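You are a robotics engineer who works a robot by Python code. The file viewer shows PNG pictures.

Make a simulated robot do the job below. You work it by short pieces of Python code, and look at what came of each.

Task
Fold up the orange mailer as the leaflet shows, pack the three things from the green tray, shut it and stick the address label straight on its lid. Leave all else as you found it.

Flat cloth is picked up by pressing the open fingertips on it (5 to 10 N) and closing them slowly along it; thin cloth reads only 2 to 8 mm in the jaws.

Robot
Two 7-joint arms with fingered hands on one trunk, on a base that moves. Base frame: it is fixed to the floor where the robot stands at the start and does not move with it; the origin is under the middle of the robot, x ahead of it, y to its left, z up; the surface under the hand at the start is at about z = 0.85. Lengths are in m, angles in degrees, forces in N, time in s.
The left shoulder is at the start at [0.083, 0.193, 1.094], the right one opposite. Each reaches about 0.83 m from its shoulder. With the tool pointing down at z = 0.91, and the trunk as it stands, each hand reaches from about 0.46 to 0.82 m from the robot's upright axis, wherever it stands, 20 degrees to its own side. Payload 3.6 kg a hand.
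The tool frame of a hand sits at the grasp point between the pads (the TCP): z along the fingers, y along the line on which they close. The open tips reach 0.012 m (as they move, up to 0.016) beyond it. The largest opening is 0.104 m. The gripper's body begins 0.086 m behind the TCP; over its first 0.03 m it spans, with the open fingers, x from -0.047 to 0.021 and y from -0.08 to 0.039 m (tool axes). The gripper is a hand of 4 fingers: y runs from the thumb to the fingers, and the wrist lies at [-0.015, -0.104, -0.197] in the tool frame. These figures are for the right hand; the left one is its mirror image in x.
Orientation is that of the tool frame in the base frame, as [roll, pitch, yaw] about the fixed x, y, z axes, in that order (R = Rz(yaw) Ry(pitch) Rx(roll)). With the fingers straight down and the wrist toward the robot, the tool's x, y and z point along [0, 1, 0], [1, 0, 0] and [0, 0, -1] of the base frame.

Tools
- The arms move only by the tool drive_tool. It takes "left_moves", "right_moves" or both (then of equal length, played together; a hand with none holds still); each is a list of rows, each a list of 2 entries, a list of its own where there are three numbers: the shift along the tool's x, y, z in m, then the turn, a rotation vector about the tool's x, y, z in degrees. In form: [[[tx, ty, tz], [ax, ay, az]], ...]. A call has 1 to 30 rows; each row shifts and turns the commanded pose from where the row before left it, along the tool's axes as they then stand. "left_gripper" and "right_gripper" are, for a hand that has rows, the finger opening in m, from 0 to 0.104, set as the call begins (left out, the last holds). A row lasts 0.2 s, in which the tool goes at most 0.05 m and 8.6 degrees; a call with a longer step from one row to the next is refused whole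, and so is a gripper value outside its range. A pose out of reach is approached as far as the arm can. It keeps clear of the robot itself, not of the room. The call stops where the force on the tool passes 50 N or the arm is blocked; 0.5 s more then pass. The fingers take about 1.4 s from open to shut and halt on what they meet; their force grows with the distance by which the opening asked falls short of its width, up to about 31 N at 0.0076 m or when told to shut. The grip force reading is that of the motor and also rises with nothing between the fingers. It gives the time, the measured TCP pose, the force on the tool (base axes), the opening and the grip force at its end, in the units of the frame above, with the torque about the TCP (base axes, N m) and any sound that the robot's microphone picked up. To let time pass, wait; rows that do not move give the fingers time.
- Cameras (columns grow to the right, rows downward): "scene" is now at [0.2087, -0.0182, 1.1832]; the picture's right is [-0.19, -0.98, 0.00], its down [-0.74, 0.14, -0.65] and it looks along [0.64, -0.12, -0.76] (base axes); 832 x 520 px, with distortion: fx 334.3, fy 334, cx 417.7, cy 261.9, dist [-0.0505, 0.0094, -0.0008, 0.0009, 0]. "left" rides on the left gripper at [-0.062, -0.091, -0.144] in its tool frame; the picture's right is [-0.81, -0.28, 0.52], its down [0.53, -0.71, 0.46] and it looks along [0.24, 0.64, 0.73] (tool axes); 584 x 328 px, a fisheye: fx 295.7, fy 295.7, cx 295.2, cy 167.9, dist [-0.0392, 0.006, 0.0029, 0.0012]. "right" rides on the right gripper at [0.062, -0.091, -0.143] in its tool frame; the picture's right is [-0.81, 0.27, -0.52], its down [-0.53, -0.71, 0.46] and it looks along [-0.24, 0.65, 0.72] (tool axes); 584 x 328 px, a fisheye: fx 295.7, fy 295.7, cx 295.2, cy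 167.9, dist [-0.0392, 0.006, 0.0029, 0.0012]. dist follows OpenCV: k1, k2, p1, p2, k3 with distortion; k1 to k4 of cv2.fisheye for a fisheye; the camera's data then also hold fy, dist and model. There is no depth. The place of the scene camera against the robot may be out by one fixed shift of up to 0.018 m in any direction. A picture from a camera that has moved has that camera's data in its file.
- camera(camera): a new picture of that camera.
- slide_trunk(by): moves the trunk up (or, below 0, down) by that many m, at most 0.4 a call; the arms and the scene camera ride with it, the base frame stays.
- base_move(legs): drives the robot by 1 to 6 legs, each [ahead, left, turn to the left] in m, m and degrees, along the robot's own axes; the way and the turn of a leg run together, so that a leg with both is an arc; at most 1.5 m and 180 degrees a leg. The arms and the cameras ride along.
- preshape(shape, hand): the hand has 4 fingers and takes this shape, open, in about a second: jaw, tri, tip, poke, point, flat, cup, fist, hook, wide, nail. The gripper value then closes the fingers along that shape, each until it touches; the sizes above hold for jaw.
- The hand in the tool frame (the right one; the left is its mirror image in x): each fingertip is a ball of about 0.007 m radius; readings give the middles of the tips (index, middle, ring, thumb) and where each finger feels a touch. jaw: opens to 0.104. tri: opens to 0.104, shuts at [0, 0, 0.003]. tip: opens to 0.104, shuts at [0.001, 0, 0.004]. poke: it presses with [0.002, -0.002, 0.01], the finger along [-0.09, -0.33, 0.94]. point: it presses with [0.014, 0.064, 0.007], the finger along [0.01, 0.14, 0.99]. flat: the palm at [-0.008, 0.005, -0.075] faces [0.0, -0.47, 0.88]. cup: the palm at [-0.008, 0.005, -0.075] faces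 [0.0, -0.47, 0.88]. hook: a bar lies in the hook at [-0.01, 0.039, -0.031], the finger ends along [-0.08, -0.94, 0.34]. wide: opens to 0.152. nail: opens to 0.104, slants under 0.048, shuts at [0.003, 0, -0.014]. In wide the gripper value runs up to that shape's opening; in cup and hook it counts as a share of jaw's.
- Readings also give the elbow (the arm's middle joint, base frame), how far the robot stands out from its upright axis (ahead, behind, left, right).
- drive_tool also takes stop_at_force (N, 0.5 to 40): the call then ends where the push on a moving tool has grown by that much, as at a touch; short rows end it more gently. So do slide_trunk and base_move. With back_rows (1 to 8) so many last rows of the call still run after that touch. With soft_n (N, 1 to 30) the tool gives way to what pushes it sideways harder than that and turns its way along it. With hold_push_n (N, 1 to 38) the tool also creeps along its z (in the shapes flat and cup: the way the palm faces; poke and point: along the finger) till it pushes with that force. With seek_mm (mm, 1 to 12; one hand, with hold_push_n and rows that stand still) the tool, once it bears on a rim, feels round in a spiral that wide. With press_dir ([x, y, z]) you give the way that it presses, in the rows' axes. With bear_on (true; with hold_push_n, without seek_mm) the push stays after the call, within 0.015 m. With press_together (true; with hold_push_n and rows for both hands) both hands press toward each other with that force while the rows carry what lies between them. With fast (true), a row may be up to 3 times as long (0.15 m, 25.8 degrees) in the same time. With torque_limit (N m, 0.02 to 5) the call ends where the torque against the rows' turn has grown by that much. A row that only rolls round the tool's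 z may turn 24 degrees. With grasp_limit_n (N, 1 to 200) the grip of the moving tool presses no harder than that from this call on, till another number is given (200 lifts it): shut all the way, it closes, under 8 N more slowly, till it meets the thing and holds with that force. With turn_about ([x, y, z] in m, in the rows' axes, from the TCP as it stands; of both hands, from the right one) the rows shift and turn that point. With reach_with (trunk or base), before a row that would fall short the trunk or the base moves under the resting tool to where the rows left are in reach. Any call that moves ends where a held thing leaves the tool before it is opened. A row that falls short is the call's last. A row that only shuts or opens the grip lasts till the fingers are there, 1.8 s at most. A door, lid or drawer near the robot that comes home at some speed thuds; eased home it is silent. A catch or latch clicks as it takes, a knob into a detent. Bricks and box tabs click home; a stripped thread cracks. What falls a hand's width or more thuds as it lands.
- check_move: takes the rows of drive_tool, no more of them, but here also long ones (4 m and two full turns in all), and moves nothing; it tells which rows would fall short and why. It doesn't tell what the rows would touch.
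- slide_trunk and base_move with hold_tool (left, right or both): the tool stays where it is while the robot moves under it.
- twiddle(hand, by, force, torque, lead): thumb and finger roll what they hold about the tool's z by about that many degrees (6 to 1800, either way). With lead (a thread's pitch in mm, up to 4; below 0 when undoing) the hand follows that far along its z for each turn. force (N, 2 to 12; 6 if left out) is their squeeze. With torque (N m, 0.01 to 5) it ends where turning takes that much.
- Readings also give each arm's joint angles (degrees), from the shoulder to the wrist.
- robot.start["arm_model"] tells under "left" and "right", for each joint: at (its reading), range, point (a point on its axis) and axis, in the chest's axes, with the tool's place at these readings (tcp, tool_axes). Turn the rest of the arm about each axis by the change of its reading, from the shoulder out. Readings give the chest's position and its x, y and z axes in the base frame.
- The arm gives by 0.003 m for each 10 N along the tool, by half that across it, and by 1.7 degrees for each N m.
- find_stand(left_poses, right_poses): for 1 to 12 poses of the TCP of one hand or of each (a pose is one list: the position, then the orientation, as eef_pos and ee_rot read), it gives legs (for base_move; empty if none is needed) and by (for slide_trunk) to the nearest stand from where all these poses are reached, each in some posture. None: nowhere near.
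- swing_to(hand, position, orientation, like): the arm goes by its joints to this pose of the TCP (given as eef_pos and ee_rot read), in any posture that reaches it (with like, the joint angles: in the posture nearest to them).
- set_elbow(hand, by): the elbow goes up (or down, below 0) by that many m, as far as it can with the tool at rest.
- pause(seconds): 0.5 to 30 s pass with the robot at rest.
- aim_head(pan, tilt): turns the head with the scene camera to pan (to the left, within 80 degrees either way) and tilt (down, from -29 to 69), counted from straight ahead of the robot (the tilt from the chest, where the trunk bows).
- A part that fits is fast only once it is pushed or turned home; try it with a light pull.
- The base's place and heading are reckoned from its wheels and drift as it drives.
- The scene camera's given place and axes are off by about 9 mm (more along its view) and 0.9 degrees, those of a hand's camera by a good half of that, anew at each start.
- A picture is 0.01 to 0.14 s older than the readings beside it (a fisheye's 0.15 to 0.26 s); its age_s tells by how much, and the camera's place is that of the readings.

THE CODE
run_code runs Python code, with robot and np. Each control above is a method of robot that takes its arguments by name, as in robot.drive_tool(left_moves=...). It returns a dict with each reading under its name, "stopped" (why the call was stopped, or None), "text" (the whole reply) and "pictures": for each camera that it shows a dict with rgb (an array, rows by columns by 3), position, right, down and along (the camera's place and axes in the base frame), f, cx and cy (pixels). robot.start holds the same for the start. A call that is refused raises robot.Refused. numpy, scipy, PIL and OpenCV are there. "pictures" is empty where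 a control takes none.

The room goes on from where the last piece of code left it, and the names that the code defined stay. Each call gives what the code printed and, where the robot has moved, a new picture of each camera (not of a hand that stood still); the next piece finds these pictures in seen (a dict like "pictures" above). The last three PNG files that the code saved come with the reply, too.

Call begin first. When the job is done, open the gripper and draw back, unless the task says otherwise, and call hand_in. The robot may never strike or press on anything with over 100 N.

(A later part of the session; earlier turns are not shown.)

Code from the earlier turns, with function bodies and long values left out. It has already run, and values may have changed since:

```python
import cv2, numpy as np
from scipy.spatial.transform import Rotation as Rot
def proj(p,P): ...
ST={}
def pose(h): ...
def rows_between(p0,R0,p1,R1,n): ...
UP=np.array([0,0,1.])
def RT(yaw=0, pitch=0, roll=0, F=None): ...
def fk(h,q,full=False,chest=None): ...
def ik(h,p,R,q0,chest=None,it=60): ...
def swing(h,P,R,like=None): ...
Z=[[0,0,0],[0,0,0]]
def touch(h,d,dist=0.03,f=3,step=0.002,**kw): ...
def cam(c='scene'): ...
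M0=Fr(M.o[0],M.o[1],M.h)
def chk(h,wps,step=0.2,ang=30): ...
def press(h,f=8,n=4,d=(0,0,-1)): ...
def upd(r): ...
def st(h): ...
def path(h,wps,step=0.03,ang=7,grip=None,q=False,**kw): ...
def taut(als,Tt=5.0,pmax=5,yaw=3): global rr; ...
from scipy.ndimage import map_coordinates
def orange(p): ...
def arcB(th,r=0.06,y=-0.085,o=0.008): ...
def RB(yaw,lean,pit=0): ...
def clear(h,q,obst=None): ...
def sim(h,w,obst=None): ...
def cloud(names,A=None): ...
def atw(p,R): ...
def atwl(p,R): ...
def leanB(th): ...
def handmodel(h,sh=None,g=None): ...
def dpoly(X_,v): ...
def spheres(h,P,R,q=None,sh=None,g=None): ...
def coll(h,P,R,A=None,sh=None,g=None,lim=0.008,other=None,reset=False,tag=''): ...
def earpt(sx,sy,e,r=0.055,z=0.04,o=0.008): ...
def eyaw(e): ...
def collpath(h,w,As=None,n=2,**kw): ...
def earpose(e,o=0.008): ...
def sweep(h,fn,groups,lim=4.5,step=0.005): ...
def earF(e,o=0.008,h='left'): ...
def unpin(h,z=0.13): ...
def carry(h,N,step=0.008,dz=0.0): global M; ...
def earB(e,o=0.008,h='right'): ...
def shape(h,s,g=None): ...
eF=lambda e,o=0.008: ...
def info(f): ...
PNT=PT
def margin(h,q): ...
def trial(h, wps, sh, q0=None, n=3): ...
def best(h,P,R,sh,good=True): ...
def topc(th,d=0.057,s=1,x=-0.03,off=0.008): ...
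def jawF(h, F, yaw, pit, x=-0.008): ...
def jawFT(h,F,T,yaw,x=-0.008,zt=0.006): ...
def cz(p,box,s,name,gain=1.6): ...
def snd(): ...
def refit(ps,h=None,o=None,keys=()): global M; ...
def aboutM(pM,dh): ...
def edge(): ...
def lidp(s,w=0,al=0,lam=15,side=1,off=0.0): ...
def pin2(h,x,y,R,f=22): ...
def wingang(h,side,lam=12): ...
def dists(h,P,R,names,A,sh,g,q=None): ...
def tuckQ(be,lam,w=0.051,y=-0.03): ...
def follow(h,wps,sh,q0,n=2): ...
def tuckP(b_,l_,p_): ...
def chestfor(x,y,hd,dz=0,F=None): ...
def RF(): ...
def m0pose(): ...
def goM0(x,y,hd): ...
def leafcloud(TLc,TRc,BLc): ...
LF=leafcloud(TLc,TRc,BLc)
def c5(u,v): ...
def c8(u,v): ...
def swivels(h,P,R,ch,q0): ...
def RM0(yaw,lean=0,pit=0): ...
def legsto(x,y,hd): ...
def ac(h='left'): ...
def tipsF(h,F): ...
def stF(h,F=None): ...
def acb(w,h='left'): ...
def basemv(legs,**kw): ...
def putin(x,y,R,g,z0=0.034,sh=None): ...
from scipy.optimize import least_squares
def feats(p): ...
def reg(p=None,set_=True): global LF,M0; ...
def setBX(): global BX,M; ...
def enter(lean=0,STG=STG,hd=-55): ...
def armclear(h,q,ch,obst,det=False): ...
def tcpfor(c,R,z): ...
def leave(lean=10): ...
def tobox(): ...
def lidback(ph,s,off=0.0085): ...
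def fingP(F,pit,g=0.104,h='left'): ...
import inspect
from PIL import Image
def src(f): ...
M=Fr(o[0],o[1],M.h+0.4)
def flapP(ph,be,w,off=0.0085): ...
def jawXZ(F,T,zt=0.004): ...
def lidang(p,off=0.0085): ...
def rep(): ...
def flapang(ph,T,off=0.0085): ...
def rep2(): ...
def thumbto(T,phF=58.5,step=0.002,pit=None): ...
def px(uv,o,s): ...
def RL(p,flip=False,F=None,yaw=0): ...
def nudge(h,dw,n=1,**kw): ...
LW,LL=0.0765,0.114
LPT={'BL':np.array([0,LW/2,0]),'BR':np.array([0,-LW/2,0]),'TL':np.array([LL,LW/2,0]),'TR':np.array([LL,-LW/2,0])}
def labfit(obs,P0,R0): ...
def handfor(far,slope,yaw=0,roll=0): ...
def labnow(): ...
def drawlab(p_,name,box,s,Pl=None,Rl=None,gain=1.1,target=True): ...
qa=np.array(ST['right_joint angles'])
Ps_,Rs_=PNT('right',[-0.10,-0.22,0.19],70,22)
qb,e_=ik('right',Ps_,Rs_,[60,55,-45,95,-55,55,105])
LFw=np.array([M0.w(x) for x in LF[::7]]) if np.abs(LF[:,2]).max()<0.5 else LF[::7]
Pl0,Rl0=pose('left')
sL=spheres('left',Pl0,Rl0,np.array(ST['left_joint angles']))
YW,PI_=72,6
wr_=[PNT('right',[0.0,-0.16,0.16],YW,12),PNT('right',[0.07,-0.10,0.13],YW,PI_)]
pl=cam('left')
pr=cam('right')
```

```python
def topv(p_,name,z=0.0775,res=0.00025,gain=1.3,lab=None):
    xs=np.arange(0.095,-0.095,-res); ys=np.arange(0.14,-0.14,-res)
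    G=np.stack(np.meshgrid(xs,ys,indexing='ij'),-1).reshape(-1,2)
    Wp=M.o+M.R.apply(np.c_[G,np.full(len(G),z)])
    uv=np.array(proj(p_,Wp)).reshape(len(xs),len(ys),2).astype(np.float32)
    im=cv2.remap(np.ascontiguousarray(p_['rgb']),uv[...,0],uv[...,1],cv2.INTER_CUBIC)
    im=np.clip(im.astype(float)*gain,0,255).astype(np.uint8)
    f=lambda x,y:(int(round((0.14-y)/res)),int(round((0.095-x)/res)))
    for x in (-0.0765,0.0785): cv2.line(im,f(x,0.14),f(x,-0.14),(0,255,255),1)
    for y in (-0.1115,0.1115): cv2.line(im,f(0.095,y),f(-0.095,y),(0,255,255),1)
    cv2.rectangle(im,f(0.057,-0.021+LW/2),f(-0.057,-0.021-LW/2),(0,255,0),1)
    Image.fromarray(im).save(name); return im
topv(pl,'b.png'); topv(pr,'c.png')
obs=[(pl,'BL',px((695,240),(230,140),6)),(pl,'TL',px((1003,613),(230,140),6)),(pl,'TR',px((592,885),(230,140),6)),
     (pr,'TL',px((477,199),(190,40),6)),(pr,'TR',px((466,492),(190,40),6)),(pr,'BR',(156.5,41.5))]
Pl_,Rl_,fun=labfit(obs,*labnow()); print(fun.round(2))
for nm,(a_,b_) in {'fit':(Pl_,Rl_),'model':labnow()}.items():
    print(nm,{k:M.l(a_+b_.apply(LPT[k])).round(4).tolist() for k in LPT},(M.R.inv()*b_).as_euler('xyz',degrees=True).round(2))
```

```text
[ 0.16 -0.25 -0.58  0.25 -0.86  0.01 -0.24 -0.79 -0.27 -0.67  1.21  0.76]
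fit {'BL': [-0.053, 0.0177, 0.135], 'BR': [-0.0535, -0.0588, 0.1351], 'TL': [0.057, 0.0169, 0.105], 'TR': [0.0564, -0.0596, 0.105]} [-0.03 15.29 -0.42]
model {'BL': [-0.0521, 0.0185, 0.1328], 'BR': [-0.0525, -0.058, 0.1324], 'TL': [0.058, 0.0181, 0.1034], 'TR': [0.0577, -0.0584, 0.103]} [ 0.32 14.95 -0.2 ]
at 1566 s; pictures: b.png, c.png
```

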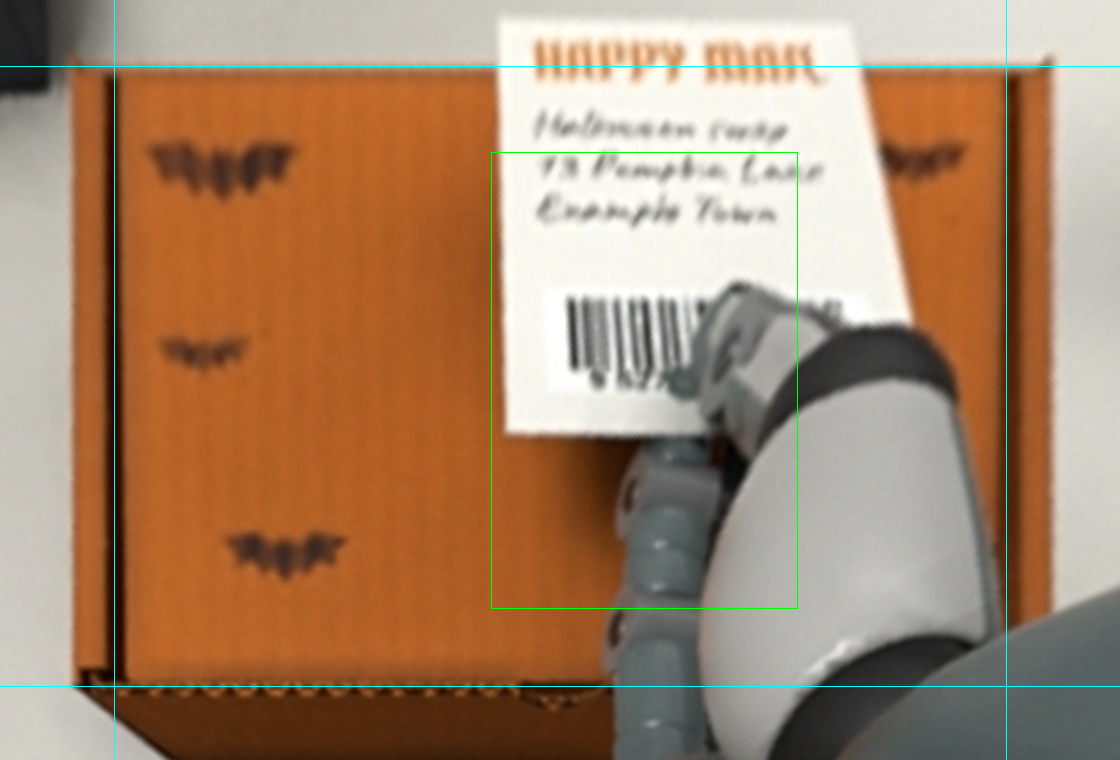

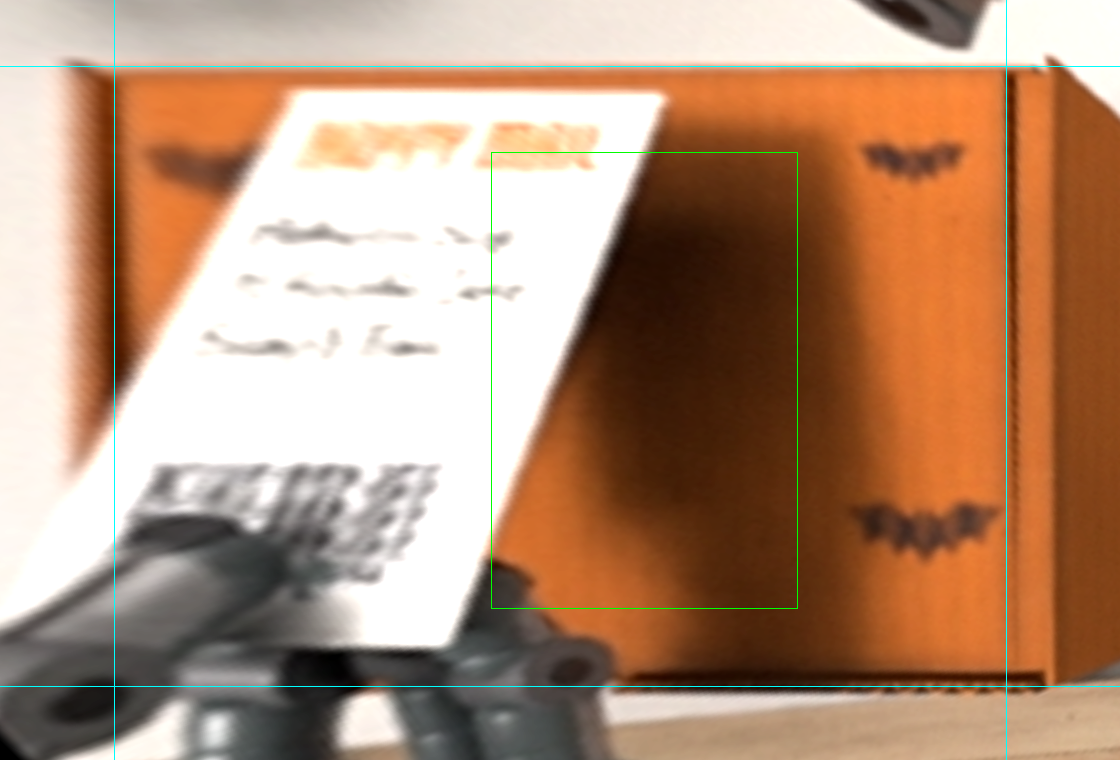

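```python
def lab_corners(p_,guess):
    # refine the label's outline on a bright/dark edge, return corner pixels
    g=p_['rgb'][...,2].astype(float); Pl,Rl=guess
    C3=[Pl+Rl.apply(LPT[k]) for k in ('BL','TL','TR','BR')]; obs=[]
    for i in range(4):
        for t_ in np.linspace(0.08,0.92,22):
            a=C3[i]*(1-t_)+C3[(i+1)%4]*t_; b=a+(C3[(i+1)%4]-C3[i])*0.01
            u=np.ravel(proj(p_,a)); d=np.ravel(proj(p_,b))-u; d/=np.linalg.norm(d); n=np.array([d[1],-d[0]])
            cen=np.ravel(proj(p_,sum(C3)/4)); n=n if (u-cen)@n>0 else -n
            s=np.arange(-4,4.01,0.1); pr_=map_coordinates(g,[u[1]+s*n[1],u[0]+s*n[0]],order=1,mode='nearest')
            hi=pr_[:12].mean(); lo=pr_[-12:].mean()
            if hi<110 or lo>0.4*hi: continue
            rgb=[map_coordinates(p_['rgb'][...,c].astype(float),[[u[1]+4*n[1]],[u[0]+4*n[0]]],order=1,mode='nearest')[0] for c in (0,2)]
            if rgb[0]<1.8*rgb[1]: continue
            k=np.argmax(pr_<(hi+lo)/2); obs.append((p_,i,t_,u+s[k]*n,n))
    return obs
def labedge(pics,guess,planar=False):
    Pl,Rl=guess; K=('BL','TL','TR','BR')
    for it in range(3):
        ob_=sum([lab_corners(p_,(Pl,Rl)) for p_ in pics],[])
        def rs(x):
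            R=Rot.from_rotvec(x[3:])*Rl; out=[]
            for p_,i,t_,uv,n in ob_:
                a=Pl+x[:3]+R.apply(LPT[K[i]]*(1-t_)+LPT[K[(i+1)%4]]*t_); out.append((np.ravel(proj(p_,a))-uv)@n)
            w_=1e4 if planar else 30
            return np.r_[out,x[:2]*30,x[2]*w_,x[3:5]*w_/10,x[5]*3]
        s_=least_squares(rs,np.zeros(6),x_scale=[.01]*3+[.1]*3,loss='soft_l1',f_scale=0.5)
        Pl,Rl=Pl+s_.x[:3],Rot.from_rotvec(s_.x[3:])*Rl
    print('n',len(ob_),'rms',np.sqrt(np.mean(s_.fun[:-6]**2)).round(2),{k:M.l(Pl+Rl.apply(LPT[k])).round(4).tolist() for k in LPT},(M.R.inv()*Rl).as_euler('xyz',degrees=True).round(2))
    return Pl,Rl
def turnL(far_shift,yaw,n):
    P,R=pose('left'); Pl,Rl=labnow(); piv=Pl+Rl.apply([LL,0,0]); Rd=Rot.from_euler('z',yaw,degrees=True)
    P2=piv+Rd.apply(P-piv)+M.v(far_shift)
    upd(robot.drive_tool(left_moves=rows_between(P,R,P2,Rd*R,n)+[Z],stop_at_force=4))
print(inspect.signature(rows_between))
turnL([0.0015,-0.0007,-0.0225],0.4,8); print(ST['stopped']); st('left')
upd(robot.pause(seconds=0.5))
pl=cam('left'); pr=cam('right')
Lc=labedge([pl,pr],labnow()); a_,b_=labnow(); print('model far',M.l(a_+b_.apply([LL,0,0])).round(4))
drawlab(pr,'c.png',(90,0,320,200),5,*Lc)
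```

```text
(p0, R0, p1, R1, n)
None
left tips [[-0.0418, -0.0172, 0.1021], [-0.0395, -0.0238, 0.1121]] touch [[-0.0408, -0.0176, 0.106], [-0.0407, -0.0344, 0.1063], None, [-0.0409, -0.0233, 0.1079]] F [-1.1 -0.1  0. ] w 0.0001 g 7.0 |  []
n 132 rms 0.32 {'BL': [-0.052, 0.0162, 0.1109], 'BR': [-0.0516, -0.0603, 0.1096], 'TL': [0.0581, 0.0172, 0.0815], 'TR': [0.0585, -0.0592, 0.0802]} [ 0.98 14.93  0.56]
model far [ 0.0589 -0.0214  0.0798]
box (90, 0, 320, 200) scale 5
at 1569 s; pictures: scene, left, c.png
```

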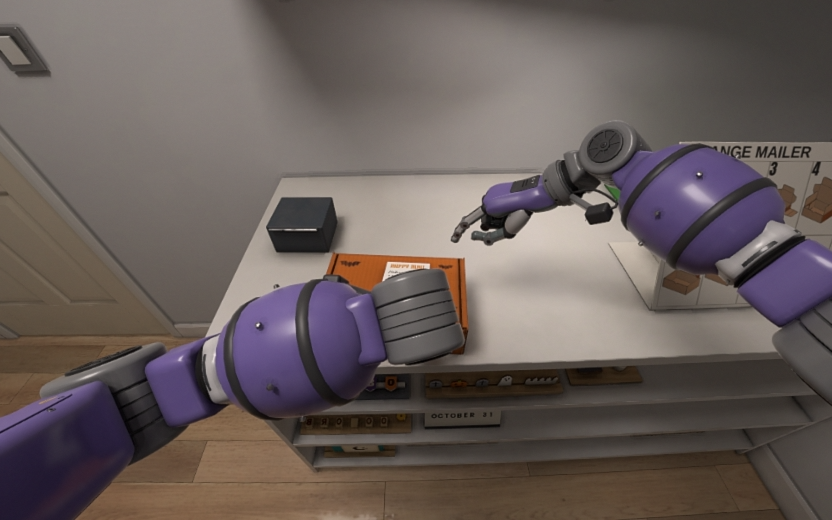

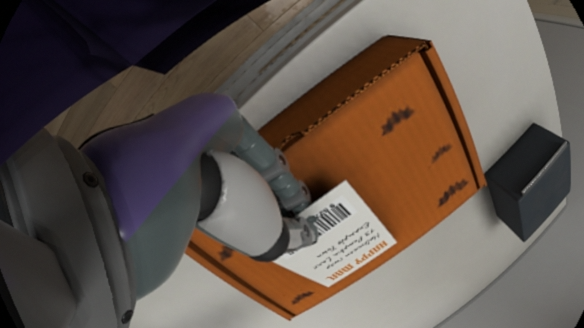

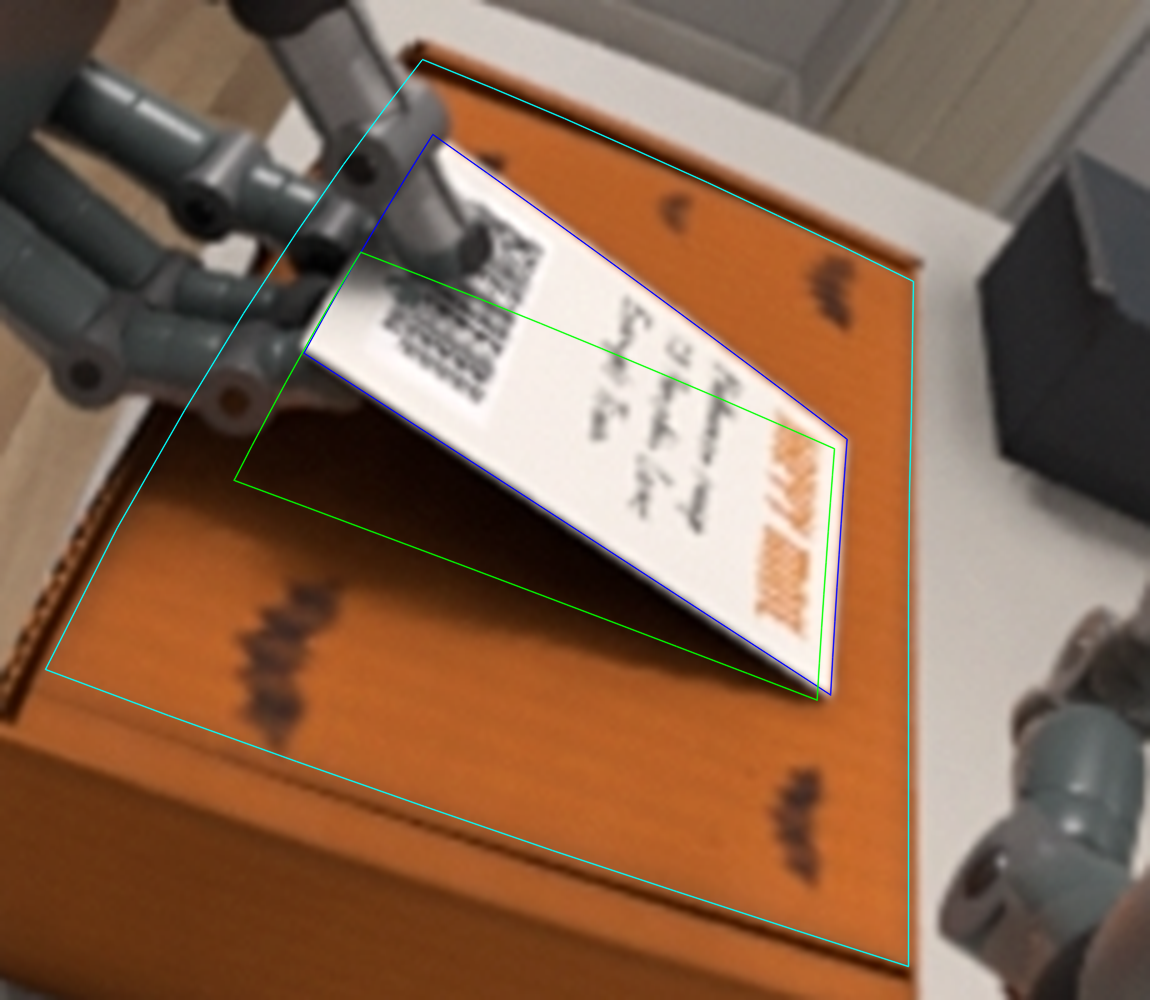

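```python
P,R=pose('left'); Pl,Rl=labnow(); piv=Pl+Rl.apply([LL,0,0]); Rd=Rot.from_rotvec(M.v([-0.8,0,-0.2]),degrees=True)
P2=piv+Rd.apply(P-piv)+M.v([0,-0.0005,-0.003])
upd(robot.drive_tool(left_moves=rows_between(P,R,P2,Rd*R,4)+[Z],stop_at_force=3)); print(ST['stopped']); st('left')
upd(robot.pause(seconds=0.5))
pl=cam('left'); pr=cam('right')
Lc=labedge([pl,pr],labnow()); a_,b_=labnow(); print('model far',M.l(a_+b_.apply([LL,0,0])).round(4))
drawlab(pr,'c.png',(90,0,320,200),5,*Lc)
path('right',[PNT('right',[0.043,-0.05,0.12],YW,PI_),PNT('right',[0.043,-0.0215,0.105],YW,PI_)],step=0.012)
st('right')
```

```text
stopped in row 5 (left hand): the force on the tool changed by as much as was asked; the commanded pose now lies on the row's line, as far along as the tool got
left tips [[-0.0423, -0.0168, 0.1], [-0.04, -0.0231, 0.1101]] touch [[-0.0411, -0.0162, 0.105], [-0.0429, -0.033, 0.1063], None, [-0.0419, -0.0247, 0.105]] F [-0.7 -0.2  1.1] w 0.0001 g 6.5 | stopped in row 5 (left hand): the force on the tool changed  []
n 132 rms 0.4 {'BL': [-0.0517, 0.0146, 0.1086], 'BR': [-0.0517, -0.0619, 0.1109], 'TL': [0.0586, 0.0138, 0.08], 'TR': [0.0587, -0.0626, 0.0823]} [-1.75 14.53 -0.4 ]
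model far [ 0.0585 -0.0215  0.0777]
box (90, 0, 320, 200) scale 5
right tips [[0.0448, -0.0236, 0.1057], [0.0304, -0.0529, 0.1302]] touch [None, None, None, None] F [-0.4 -0.   0.9] w 0.096 g 0.1 |  []
at 1573 s; pictures: scene, right, c.png
```

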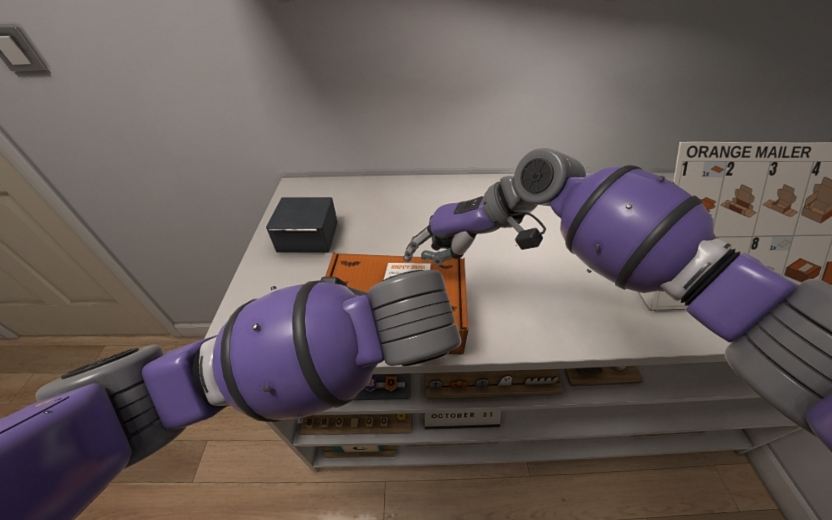

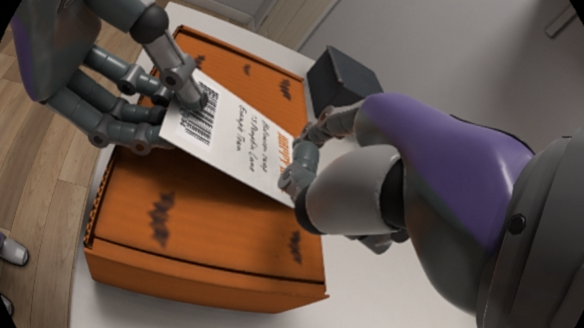

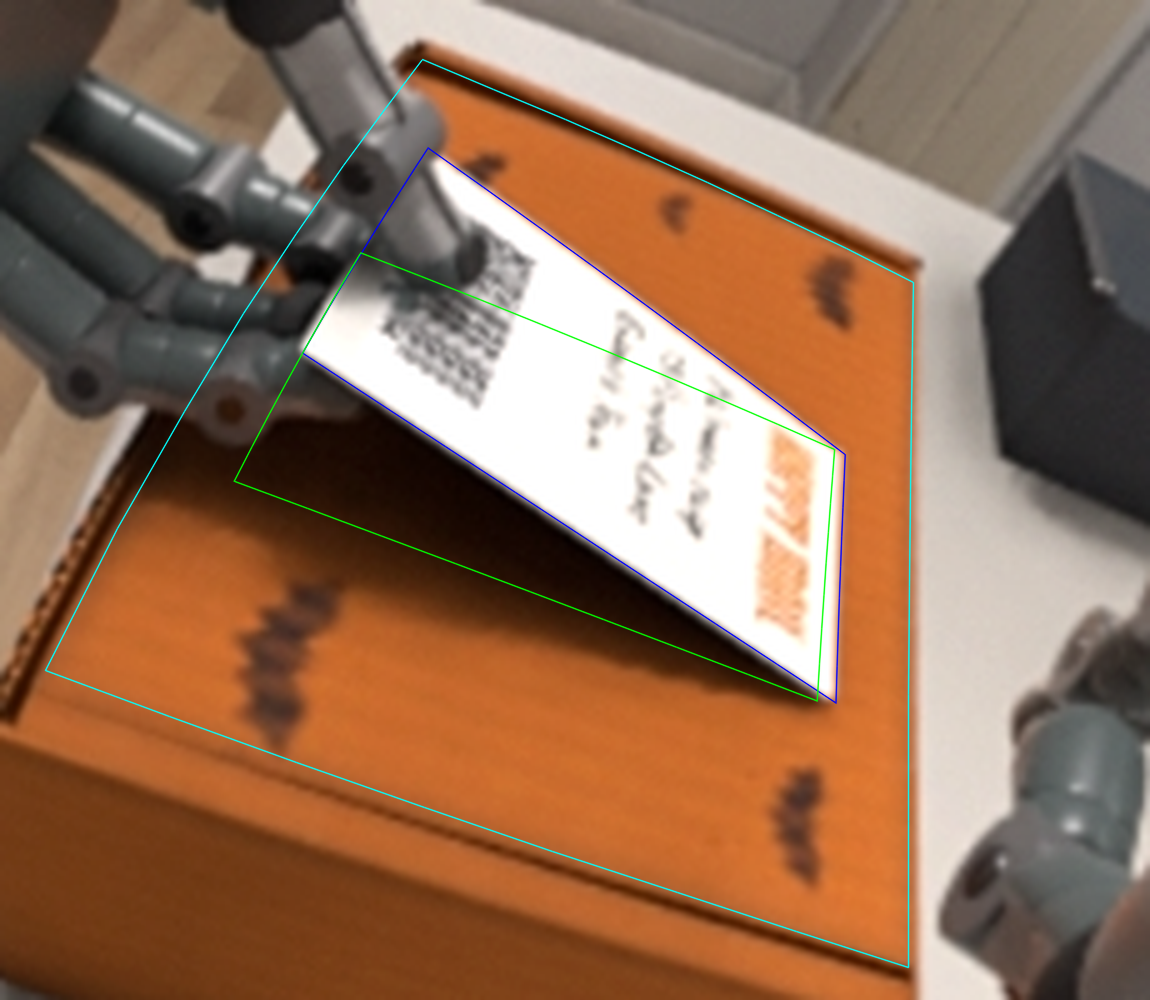

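```python
touch('right',[0,0,-1],dist=0.024,f=2.0,step=0.0015); st('right'); st('left')
press('right',3,n=4); st('right'); st('left')
pl=cam('left'); pr=cam('right')
Lc=labedge([pl,pr],Lc)
drawlab(pr,'c.png',(90,20,350,260),5,*Lc)
```

```text
right tips [[0.0446, -0.0217, 0.0874], [0.03, -0.0526, 0.1107]] touch [[0.0431, -0.0214, 0.0815], None, None, None] F [-0.3 -0.4  1.5] w 0.0 g 0.2 | stopped in row 15 (right hand): the force on the tool change []
left tips [[-0.0423, -0.0169, 0.1], [-0.04, -0.0232, 0.1101]] touch [[-0.0405, -0.0176, 0.1049], [-0.0425, -0.0333, 0.106], None, [-0.0421, -0.0231, 0.1058]] F [ 0.1 -0.2  0.6] w 0.0001 g 6.5 | stopped in row 15 (right hand): the force on the tool change []
right tips [[0.0445, -0.0208, 0.0872], [0.0299, -0.0518, 0.1106]] touch [[0.044, -0.0214, 0.0821], None, None, None] F [ 0.3 -0.2  2.4] w 0.0 g 0.1 |  []
left tips [[-0.0423, -0.0169, 0.1001], [-0.04, -0.0232, 0.1102]] touch [[-0.0409, -0.0172, 0.1047], [-0.0426, -0.0325, 0.1052], None, [-0.0416, -0.0227, 0.1044]] F [-0.1  0.   1. ] w 0.0001 g 6.8 |  []
n 86 rms 0.41 {'BL': [-0.0497, 0.0144, 0.108], 'BR': [-0.0501, -0.0621, 0.1084], 'TL': [0.0603, 0.0137, 0.0783], 'TR': [0.0599, -0.0628, 0.0787]} [-0.29 15.11 -0.34]
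box (90, 20, 350, 260) scale 5
at 1578 s; pictures: scene, right, c.png
```

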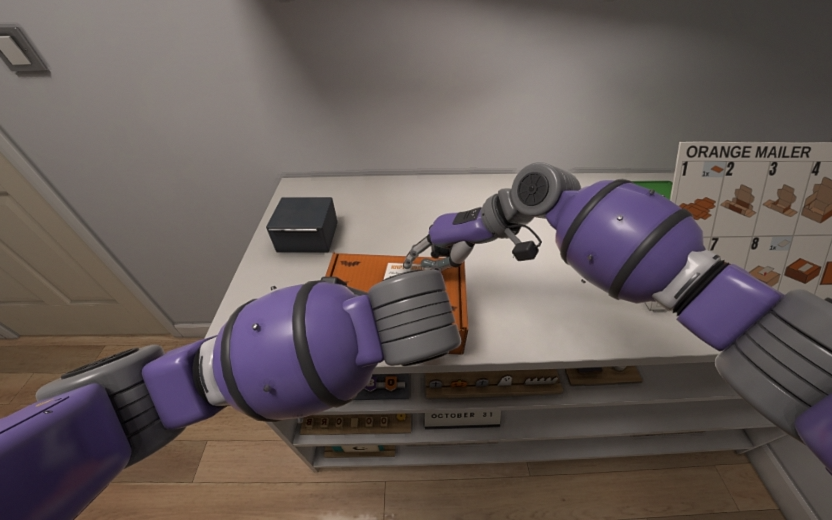

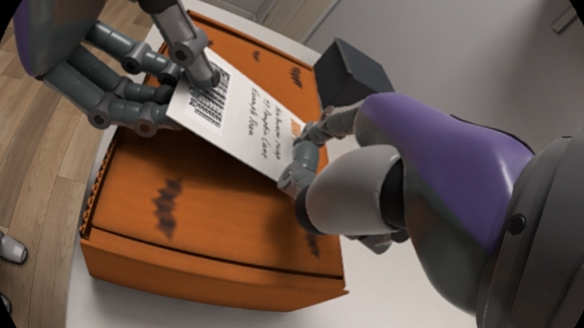

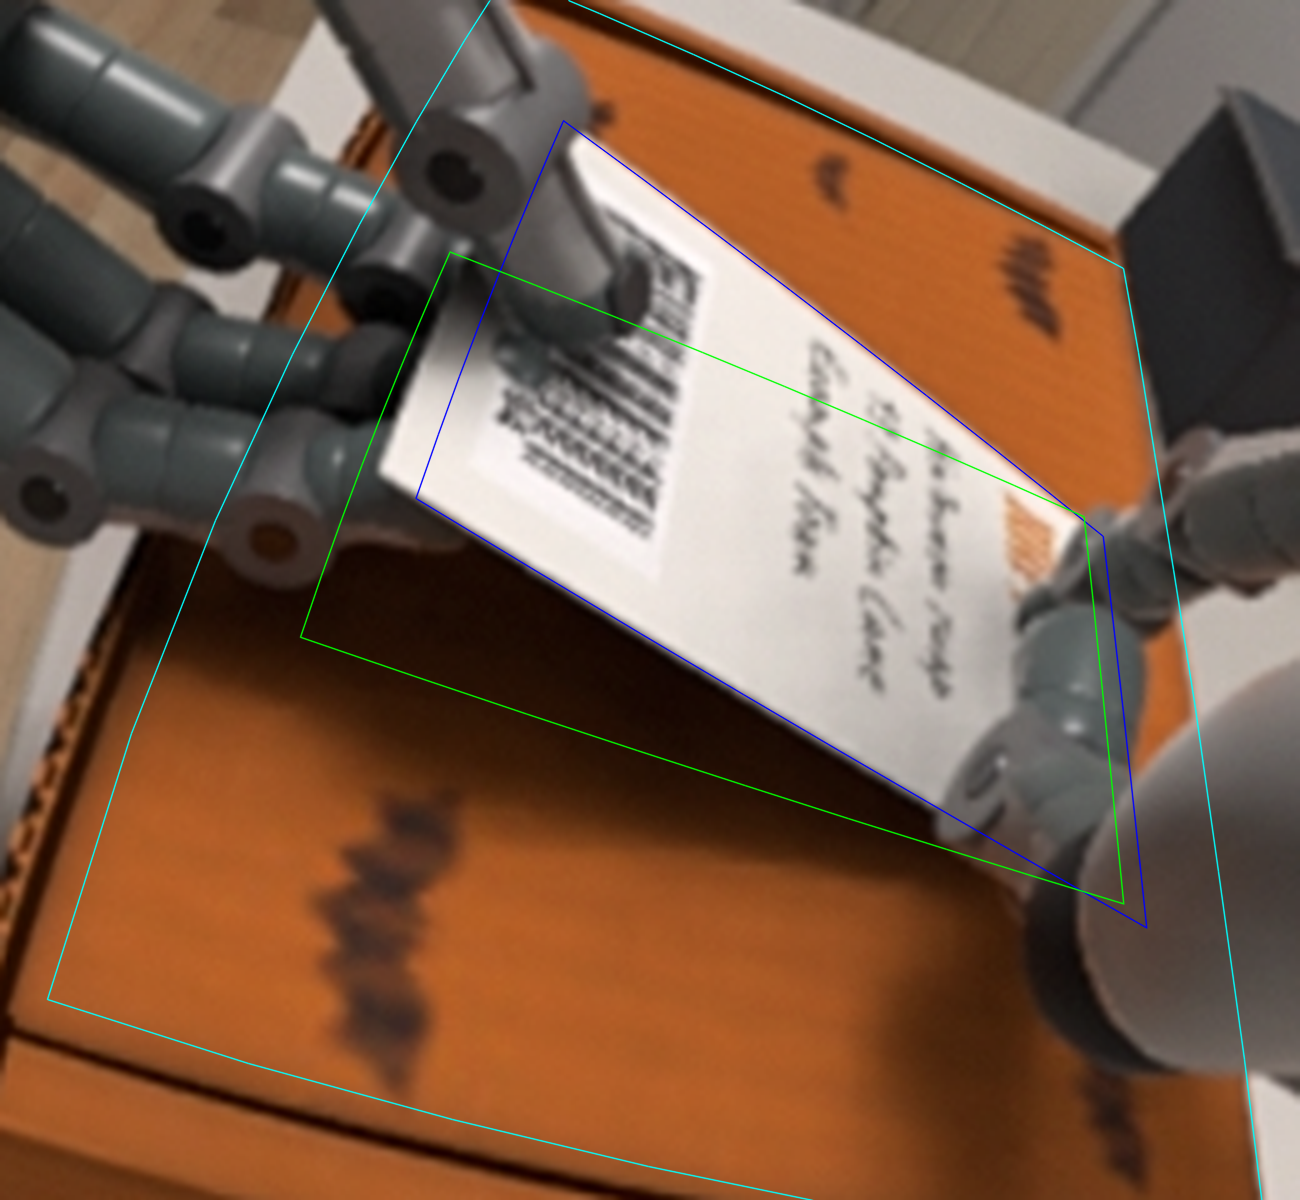

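```python
P,R=pose('left')
upd(robot.drive_tool(left_moves=rows_between(P,R,P+UP*0.001,R,3)+[Z],left_gripper=0.009)); print(ST['stopped']); st('left'); st('right')
for k in range(3):
    P,R=pose('left')
    upd(robot.drive_tool(left_moves=rows_between(P,R,P+M.v([-0.007,0,0]),R,4),stop_at_force=4)); print(ST['stopped']); st('left'); st('right')
pl=cam('left'); pr=cam('right')
drawlab(pr,'c.png',(60,20,350,260),4,*Lc)
```

```text
None
left tips [[-0.0434, -0.0168, 0.099], [-0.0366, -0.0247, 0.1178]] touch [None, [-0.0782, -0.0318, 0.0755], None, None] F [ 1.8 -1.6  8.6] w 0.0058 g 0.0 |  []
right tips [[0.044, -0.0233, 0.0855], [0.0297, -0.0533, 0.1108]] touch [[0.0434, -0.0231, 0.0818], None, None, None] F [0.1 1.  3.8] w 0.0 g 0.0 |  []
None
left tips [[-0.0507, -0.0168, 0.0988], [-0.0434, -0.0246, 0.1197]] touch [None, [-0.0839, -0.0328, 0.077], None, None] F [ 2.6 -0.1  7.8] w 0.0064 g 0.0 |  []
right tips [[0.0436, -0.0233, 0.0866], [0.0296, -0.0531, 0.1103]] touch [[0.0431, -0.0228, 0.0809], None, None, None] F [1.6 1.  2.9] w 0.0 g 0.0 |  []
None
left tips [[-0.0578, -0.016, 0.0982], [-0.0504, -0.0239, 0.119]] touch [[-0.0544, -0.0154, 0.1046], [-0.0832, -0.0328, 0.0777], None, None] F [0.8 1.  5. ] w 0.007 g 0.0 |  []
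right tips [[0.0433, -0.0211, 0.086], [0.0292, -0.0509, 0.1097]] touch [[0.0416, -0.0192, 0.0803], None, None, None] F [1.1 0.5 3.6] w 0.096 g 0.1 |  []
None
left tips [[-0.0644, -0.0163, 0.0956], [-0.0571, -0.0243, 0.1164]] touch [None, [-0.0832, -0.0317, 0.0759], None, None] F [0.2 0.6 1.2] w 0.0069 g 0.2 |  []
right tips [[0.0436, -0.0226, 0.0824], [0.0297, -0.0511, 0.1081]] touch [[0.045, -0.0215, 0.0769], None, None, None] F [ 0.2 -0.1  0.5] w 0.096 g 0.1 |  []
box (60, 20, 350, 260) scale 4
at 1584 s; pictures: scene, right, left, c.png
```

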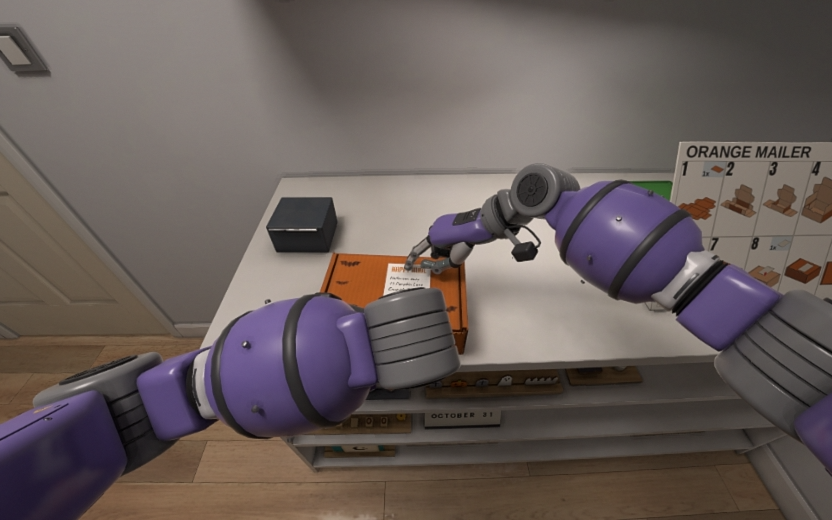

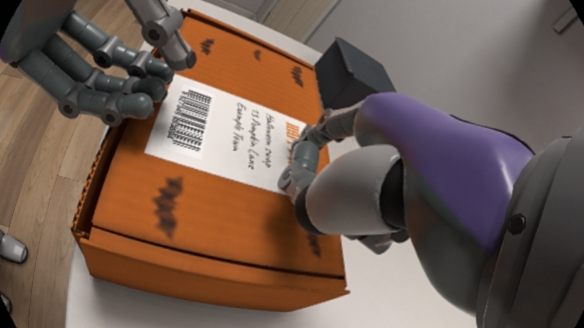

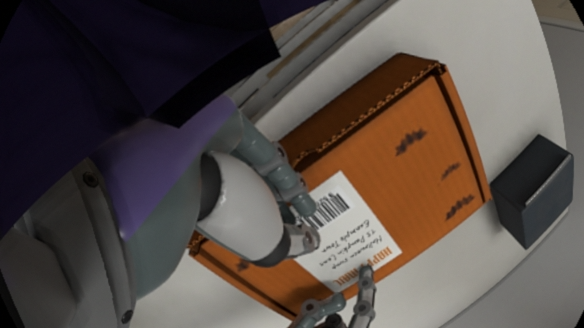

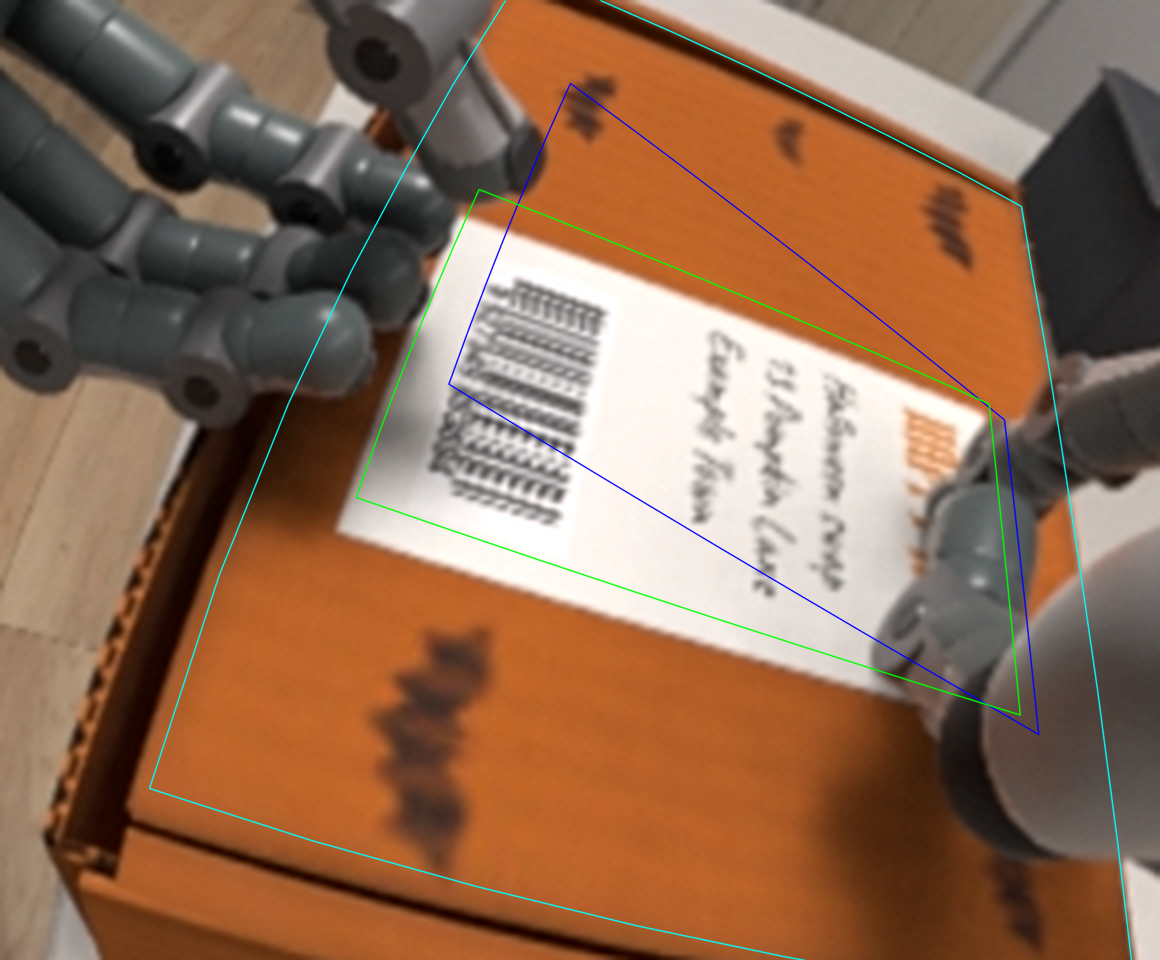

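```python
P,R=pose('left')
upd(robot.drive_tool(left_moves=rows_between(P,R,P+M.v([0.002,0,0.012]),R,4))); st('left'); st('right')
P,R=pose('left')
path('left',[(P+M.v([0.0,0.0,0.03]),R)],step=0.01); st('left'); st('right')
pl=cam('left'); pr=cam('right')
Lc=labedge([pl,pr],(M.w([-0.057,-0.024,0.0778]),M.R),planar=True)
drawlab(pr,'c.png',(60,20,350,260),4,*Lc); topv(pl,'b.png')
```

```text
left tips [[-0.0651, -0.017, 0.1064], [-0.0577, -0.0251, 0.1281]] touch [None, None, None, None] F [ 0.9 -0.7  0.7] w 0.0097 g 0.1 |  []
right tips [[0.0426, -0.0217, 0.0839], [0.0288, -0.0523, 0.107]] touch [[0.0432, -0.0203, 0.078], None, None, None] F [-0.  -0.5  2.7] w 0.0 g 0.1 |  []
left tips [[-0.0622, -0.016, 0.1365], [-0.0549, -0.024, 0.1582]] touch [None, None, None, None] F [-0.3  0.5 -0.4] w 0.0097 g 0.0 |  []
right tips [[0.0426, -0.0214, 0.0837], [0.0287, -0.0521, 0.1068]] touch [[0.0425, -0.0216, 0.078], None, None, None] F [0.5 0.2 3.7] w 0.0 g 0.0 |  []
n 95 rms 0.8 {'BL': [-0.0585, 0.0128, 0.0762], 'BR': [-0.0573, -0.0637, 0.0761], 'TL': [0.0555, 0.0146, 0.0762], 'TR': [0.0567, -0.0619, 0.0762]} [ 0.03 -0.03  0.9 ]
box (60, 20, 350, 260) scale 4
at 1587 s; pictures: scene, right, left, c.png, b.png
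```

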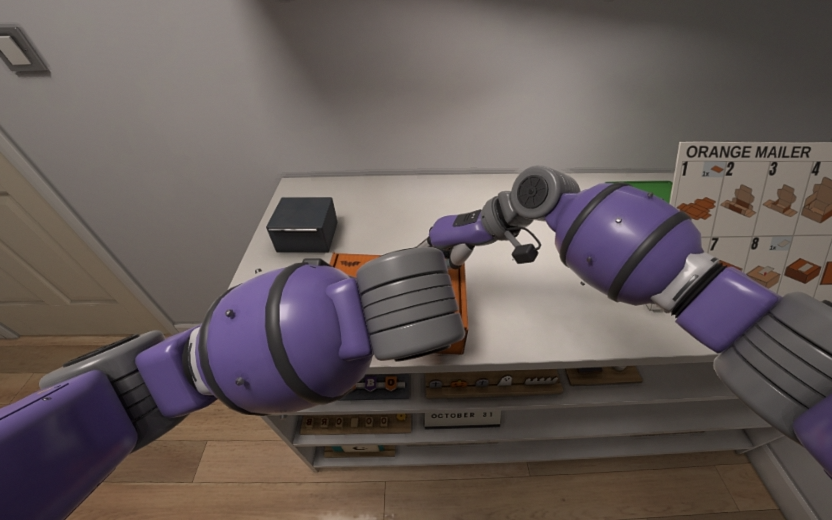

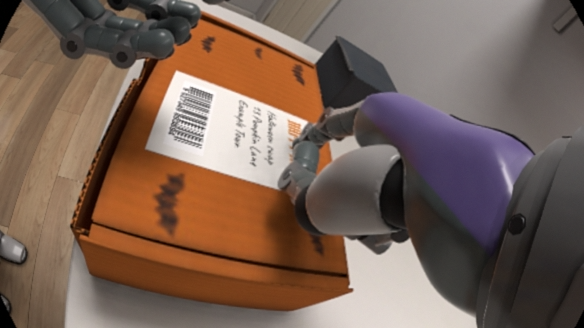

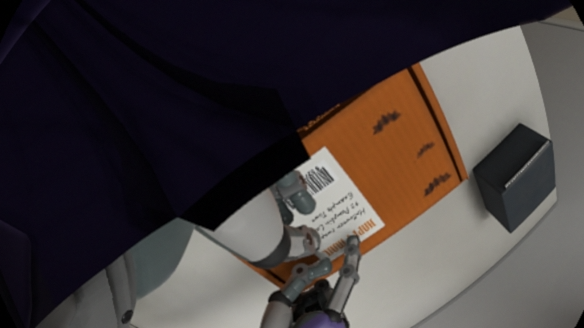

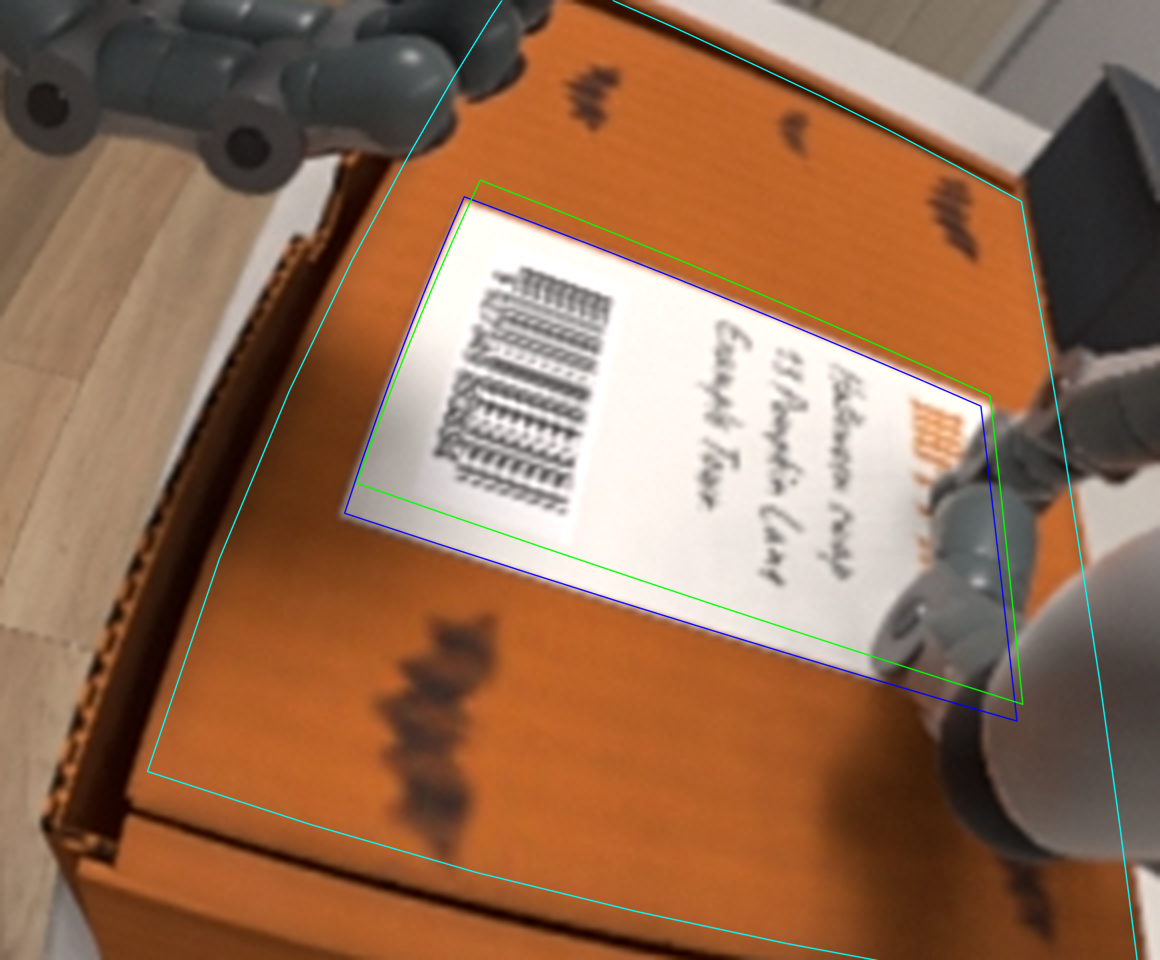

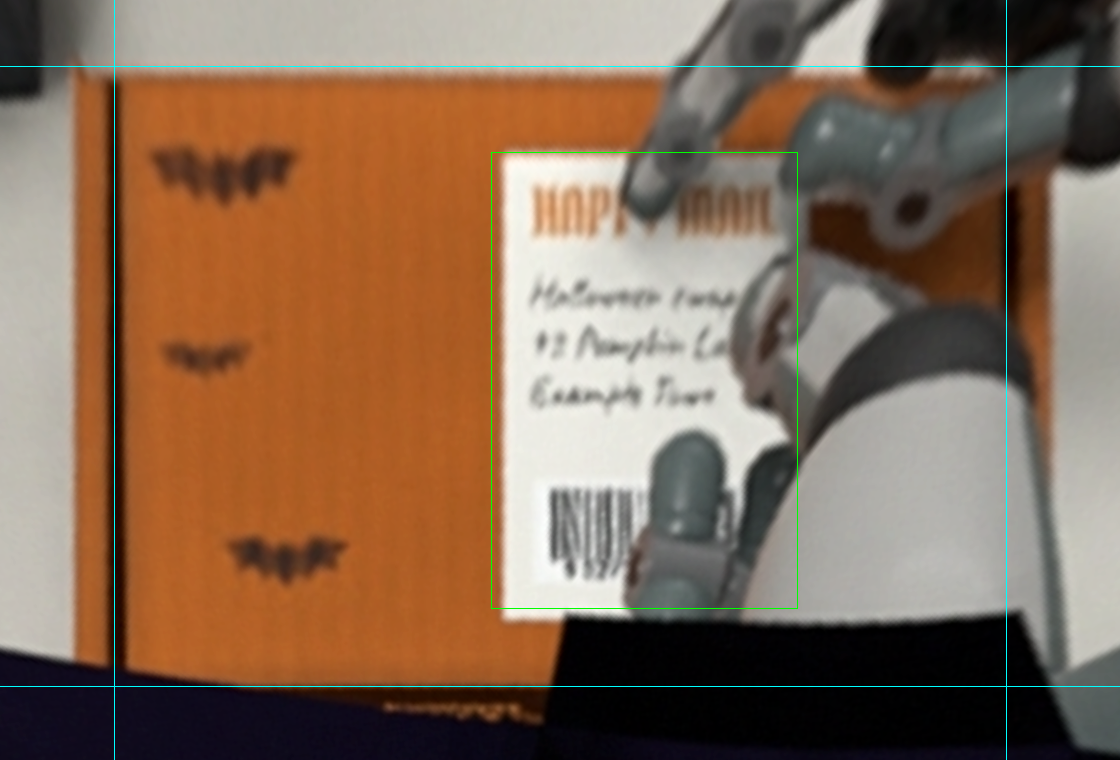

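```python
print(ST['left_joint angles'],ST['left_moment'])
P,R=pose('left')
wl_=[(P+M.v([0.0,0.05,0.0]),R),(M.w([-0.03,0.15,0.17]),RL(70,True,M)),(M.w([-0.02,0.26,0.21]),RL(68,True,M))]
chk('left',wl_)
path('left',wl_,step=0.025,ang=4)
print(ST['left_joint angles']); st('left'); st('right')
for yw,pt_ in [(0,10),(-30,10),(-45,5),(-60,10),(-20,25)]:
    R=RT(yw,pt_); P=M.w([-0.095,0.02,0.066])
    print(yw,pt_,best('left',P,R,(0,0,0)))
```

```text
[60.2, 25.9, -62.3, 125.9, 19.6, -111.9, -110.8] [-0.01, -0.03, 0.0]
every row is in reach
left fingertips at the last pose, as now bent (base frame): [[0.411, 0.069, 1.049], [0.413, 0.053, 1.048], [0.414, 0.036, 1.049], [0.42, 0.065, 1.07]]
[48.2, 81.6, -33.2, 124.4, 60.8, -69.7, -133.3]
left tips [[-0.0224, 0.2653, 0.1989], [-0.0144, 0.2594, 0.2211]] touch [None, None, None, None] F [0.8 0.9 0.4] w 0.0097 g 0.1 |  []
right tips [[0.0444, -0.0219, 0.0817], [0.0306, -0.0518, 0.1064]] touch [[0.0455, -0.0214, 0.0777], None, None, None] F [ 0.6 -1.4  4.8] w 0.0 g 0.0 |  []
0 10 [(14, [61, 48, -77, 130, 6, -86, 83]), (14, [57, 47, -72, 130, 5, -86, 80])]
-30 10 [(16, [64, 60, -78, 128, 19, -51, 58]), (16, [62, 60, -75, 128, 19, -51, 57])]
-45 5 [(22, [66, 60, -74, 122, 43, -45, 29]), (22, [54, 57, -59, 122, 45, -50, 22])]
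-60 10 [(27, [68, 63, -76, 117, 66, -32, -3]), (27, [56, 60, -62, 117, 66, -38, -7])]
-20 25 [(13, [48, 59, -73, 131, -16, -55, 79]), (13, [35, 55, -57, 131, -13, -53, 69])]
at 1590 s; pictures: scene, left
```

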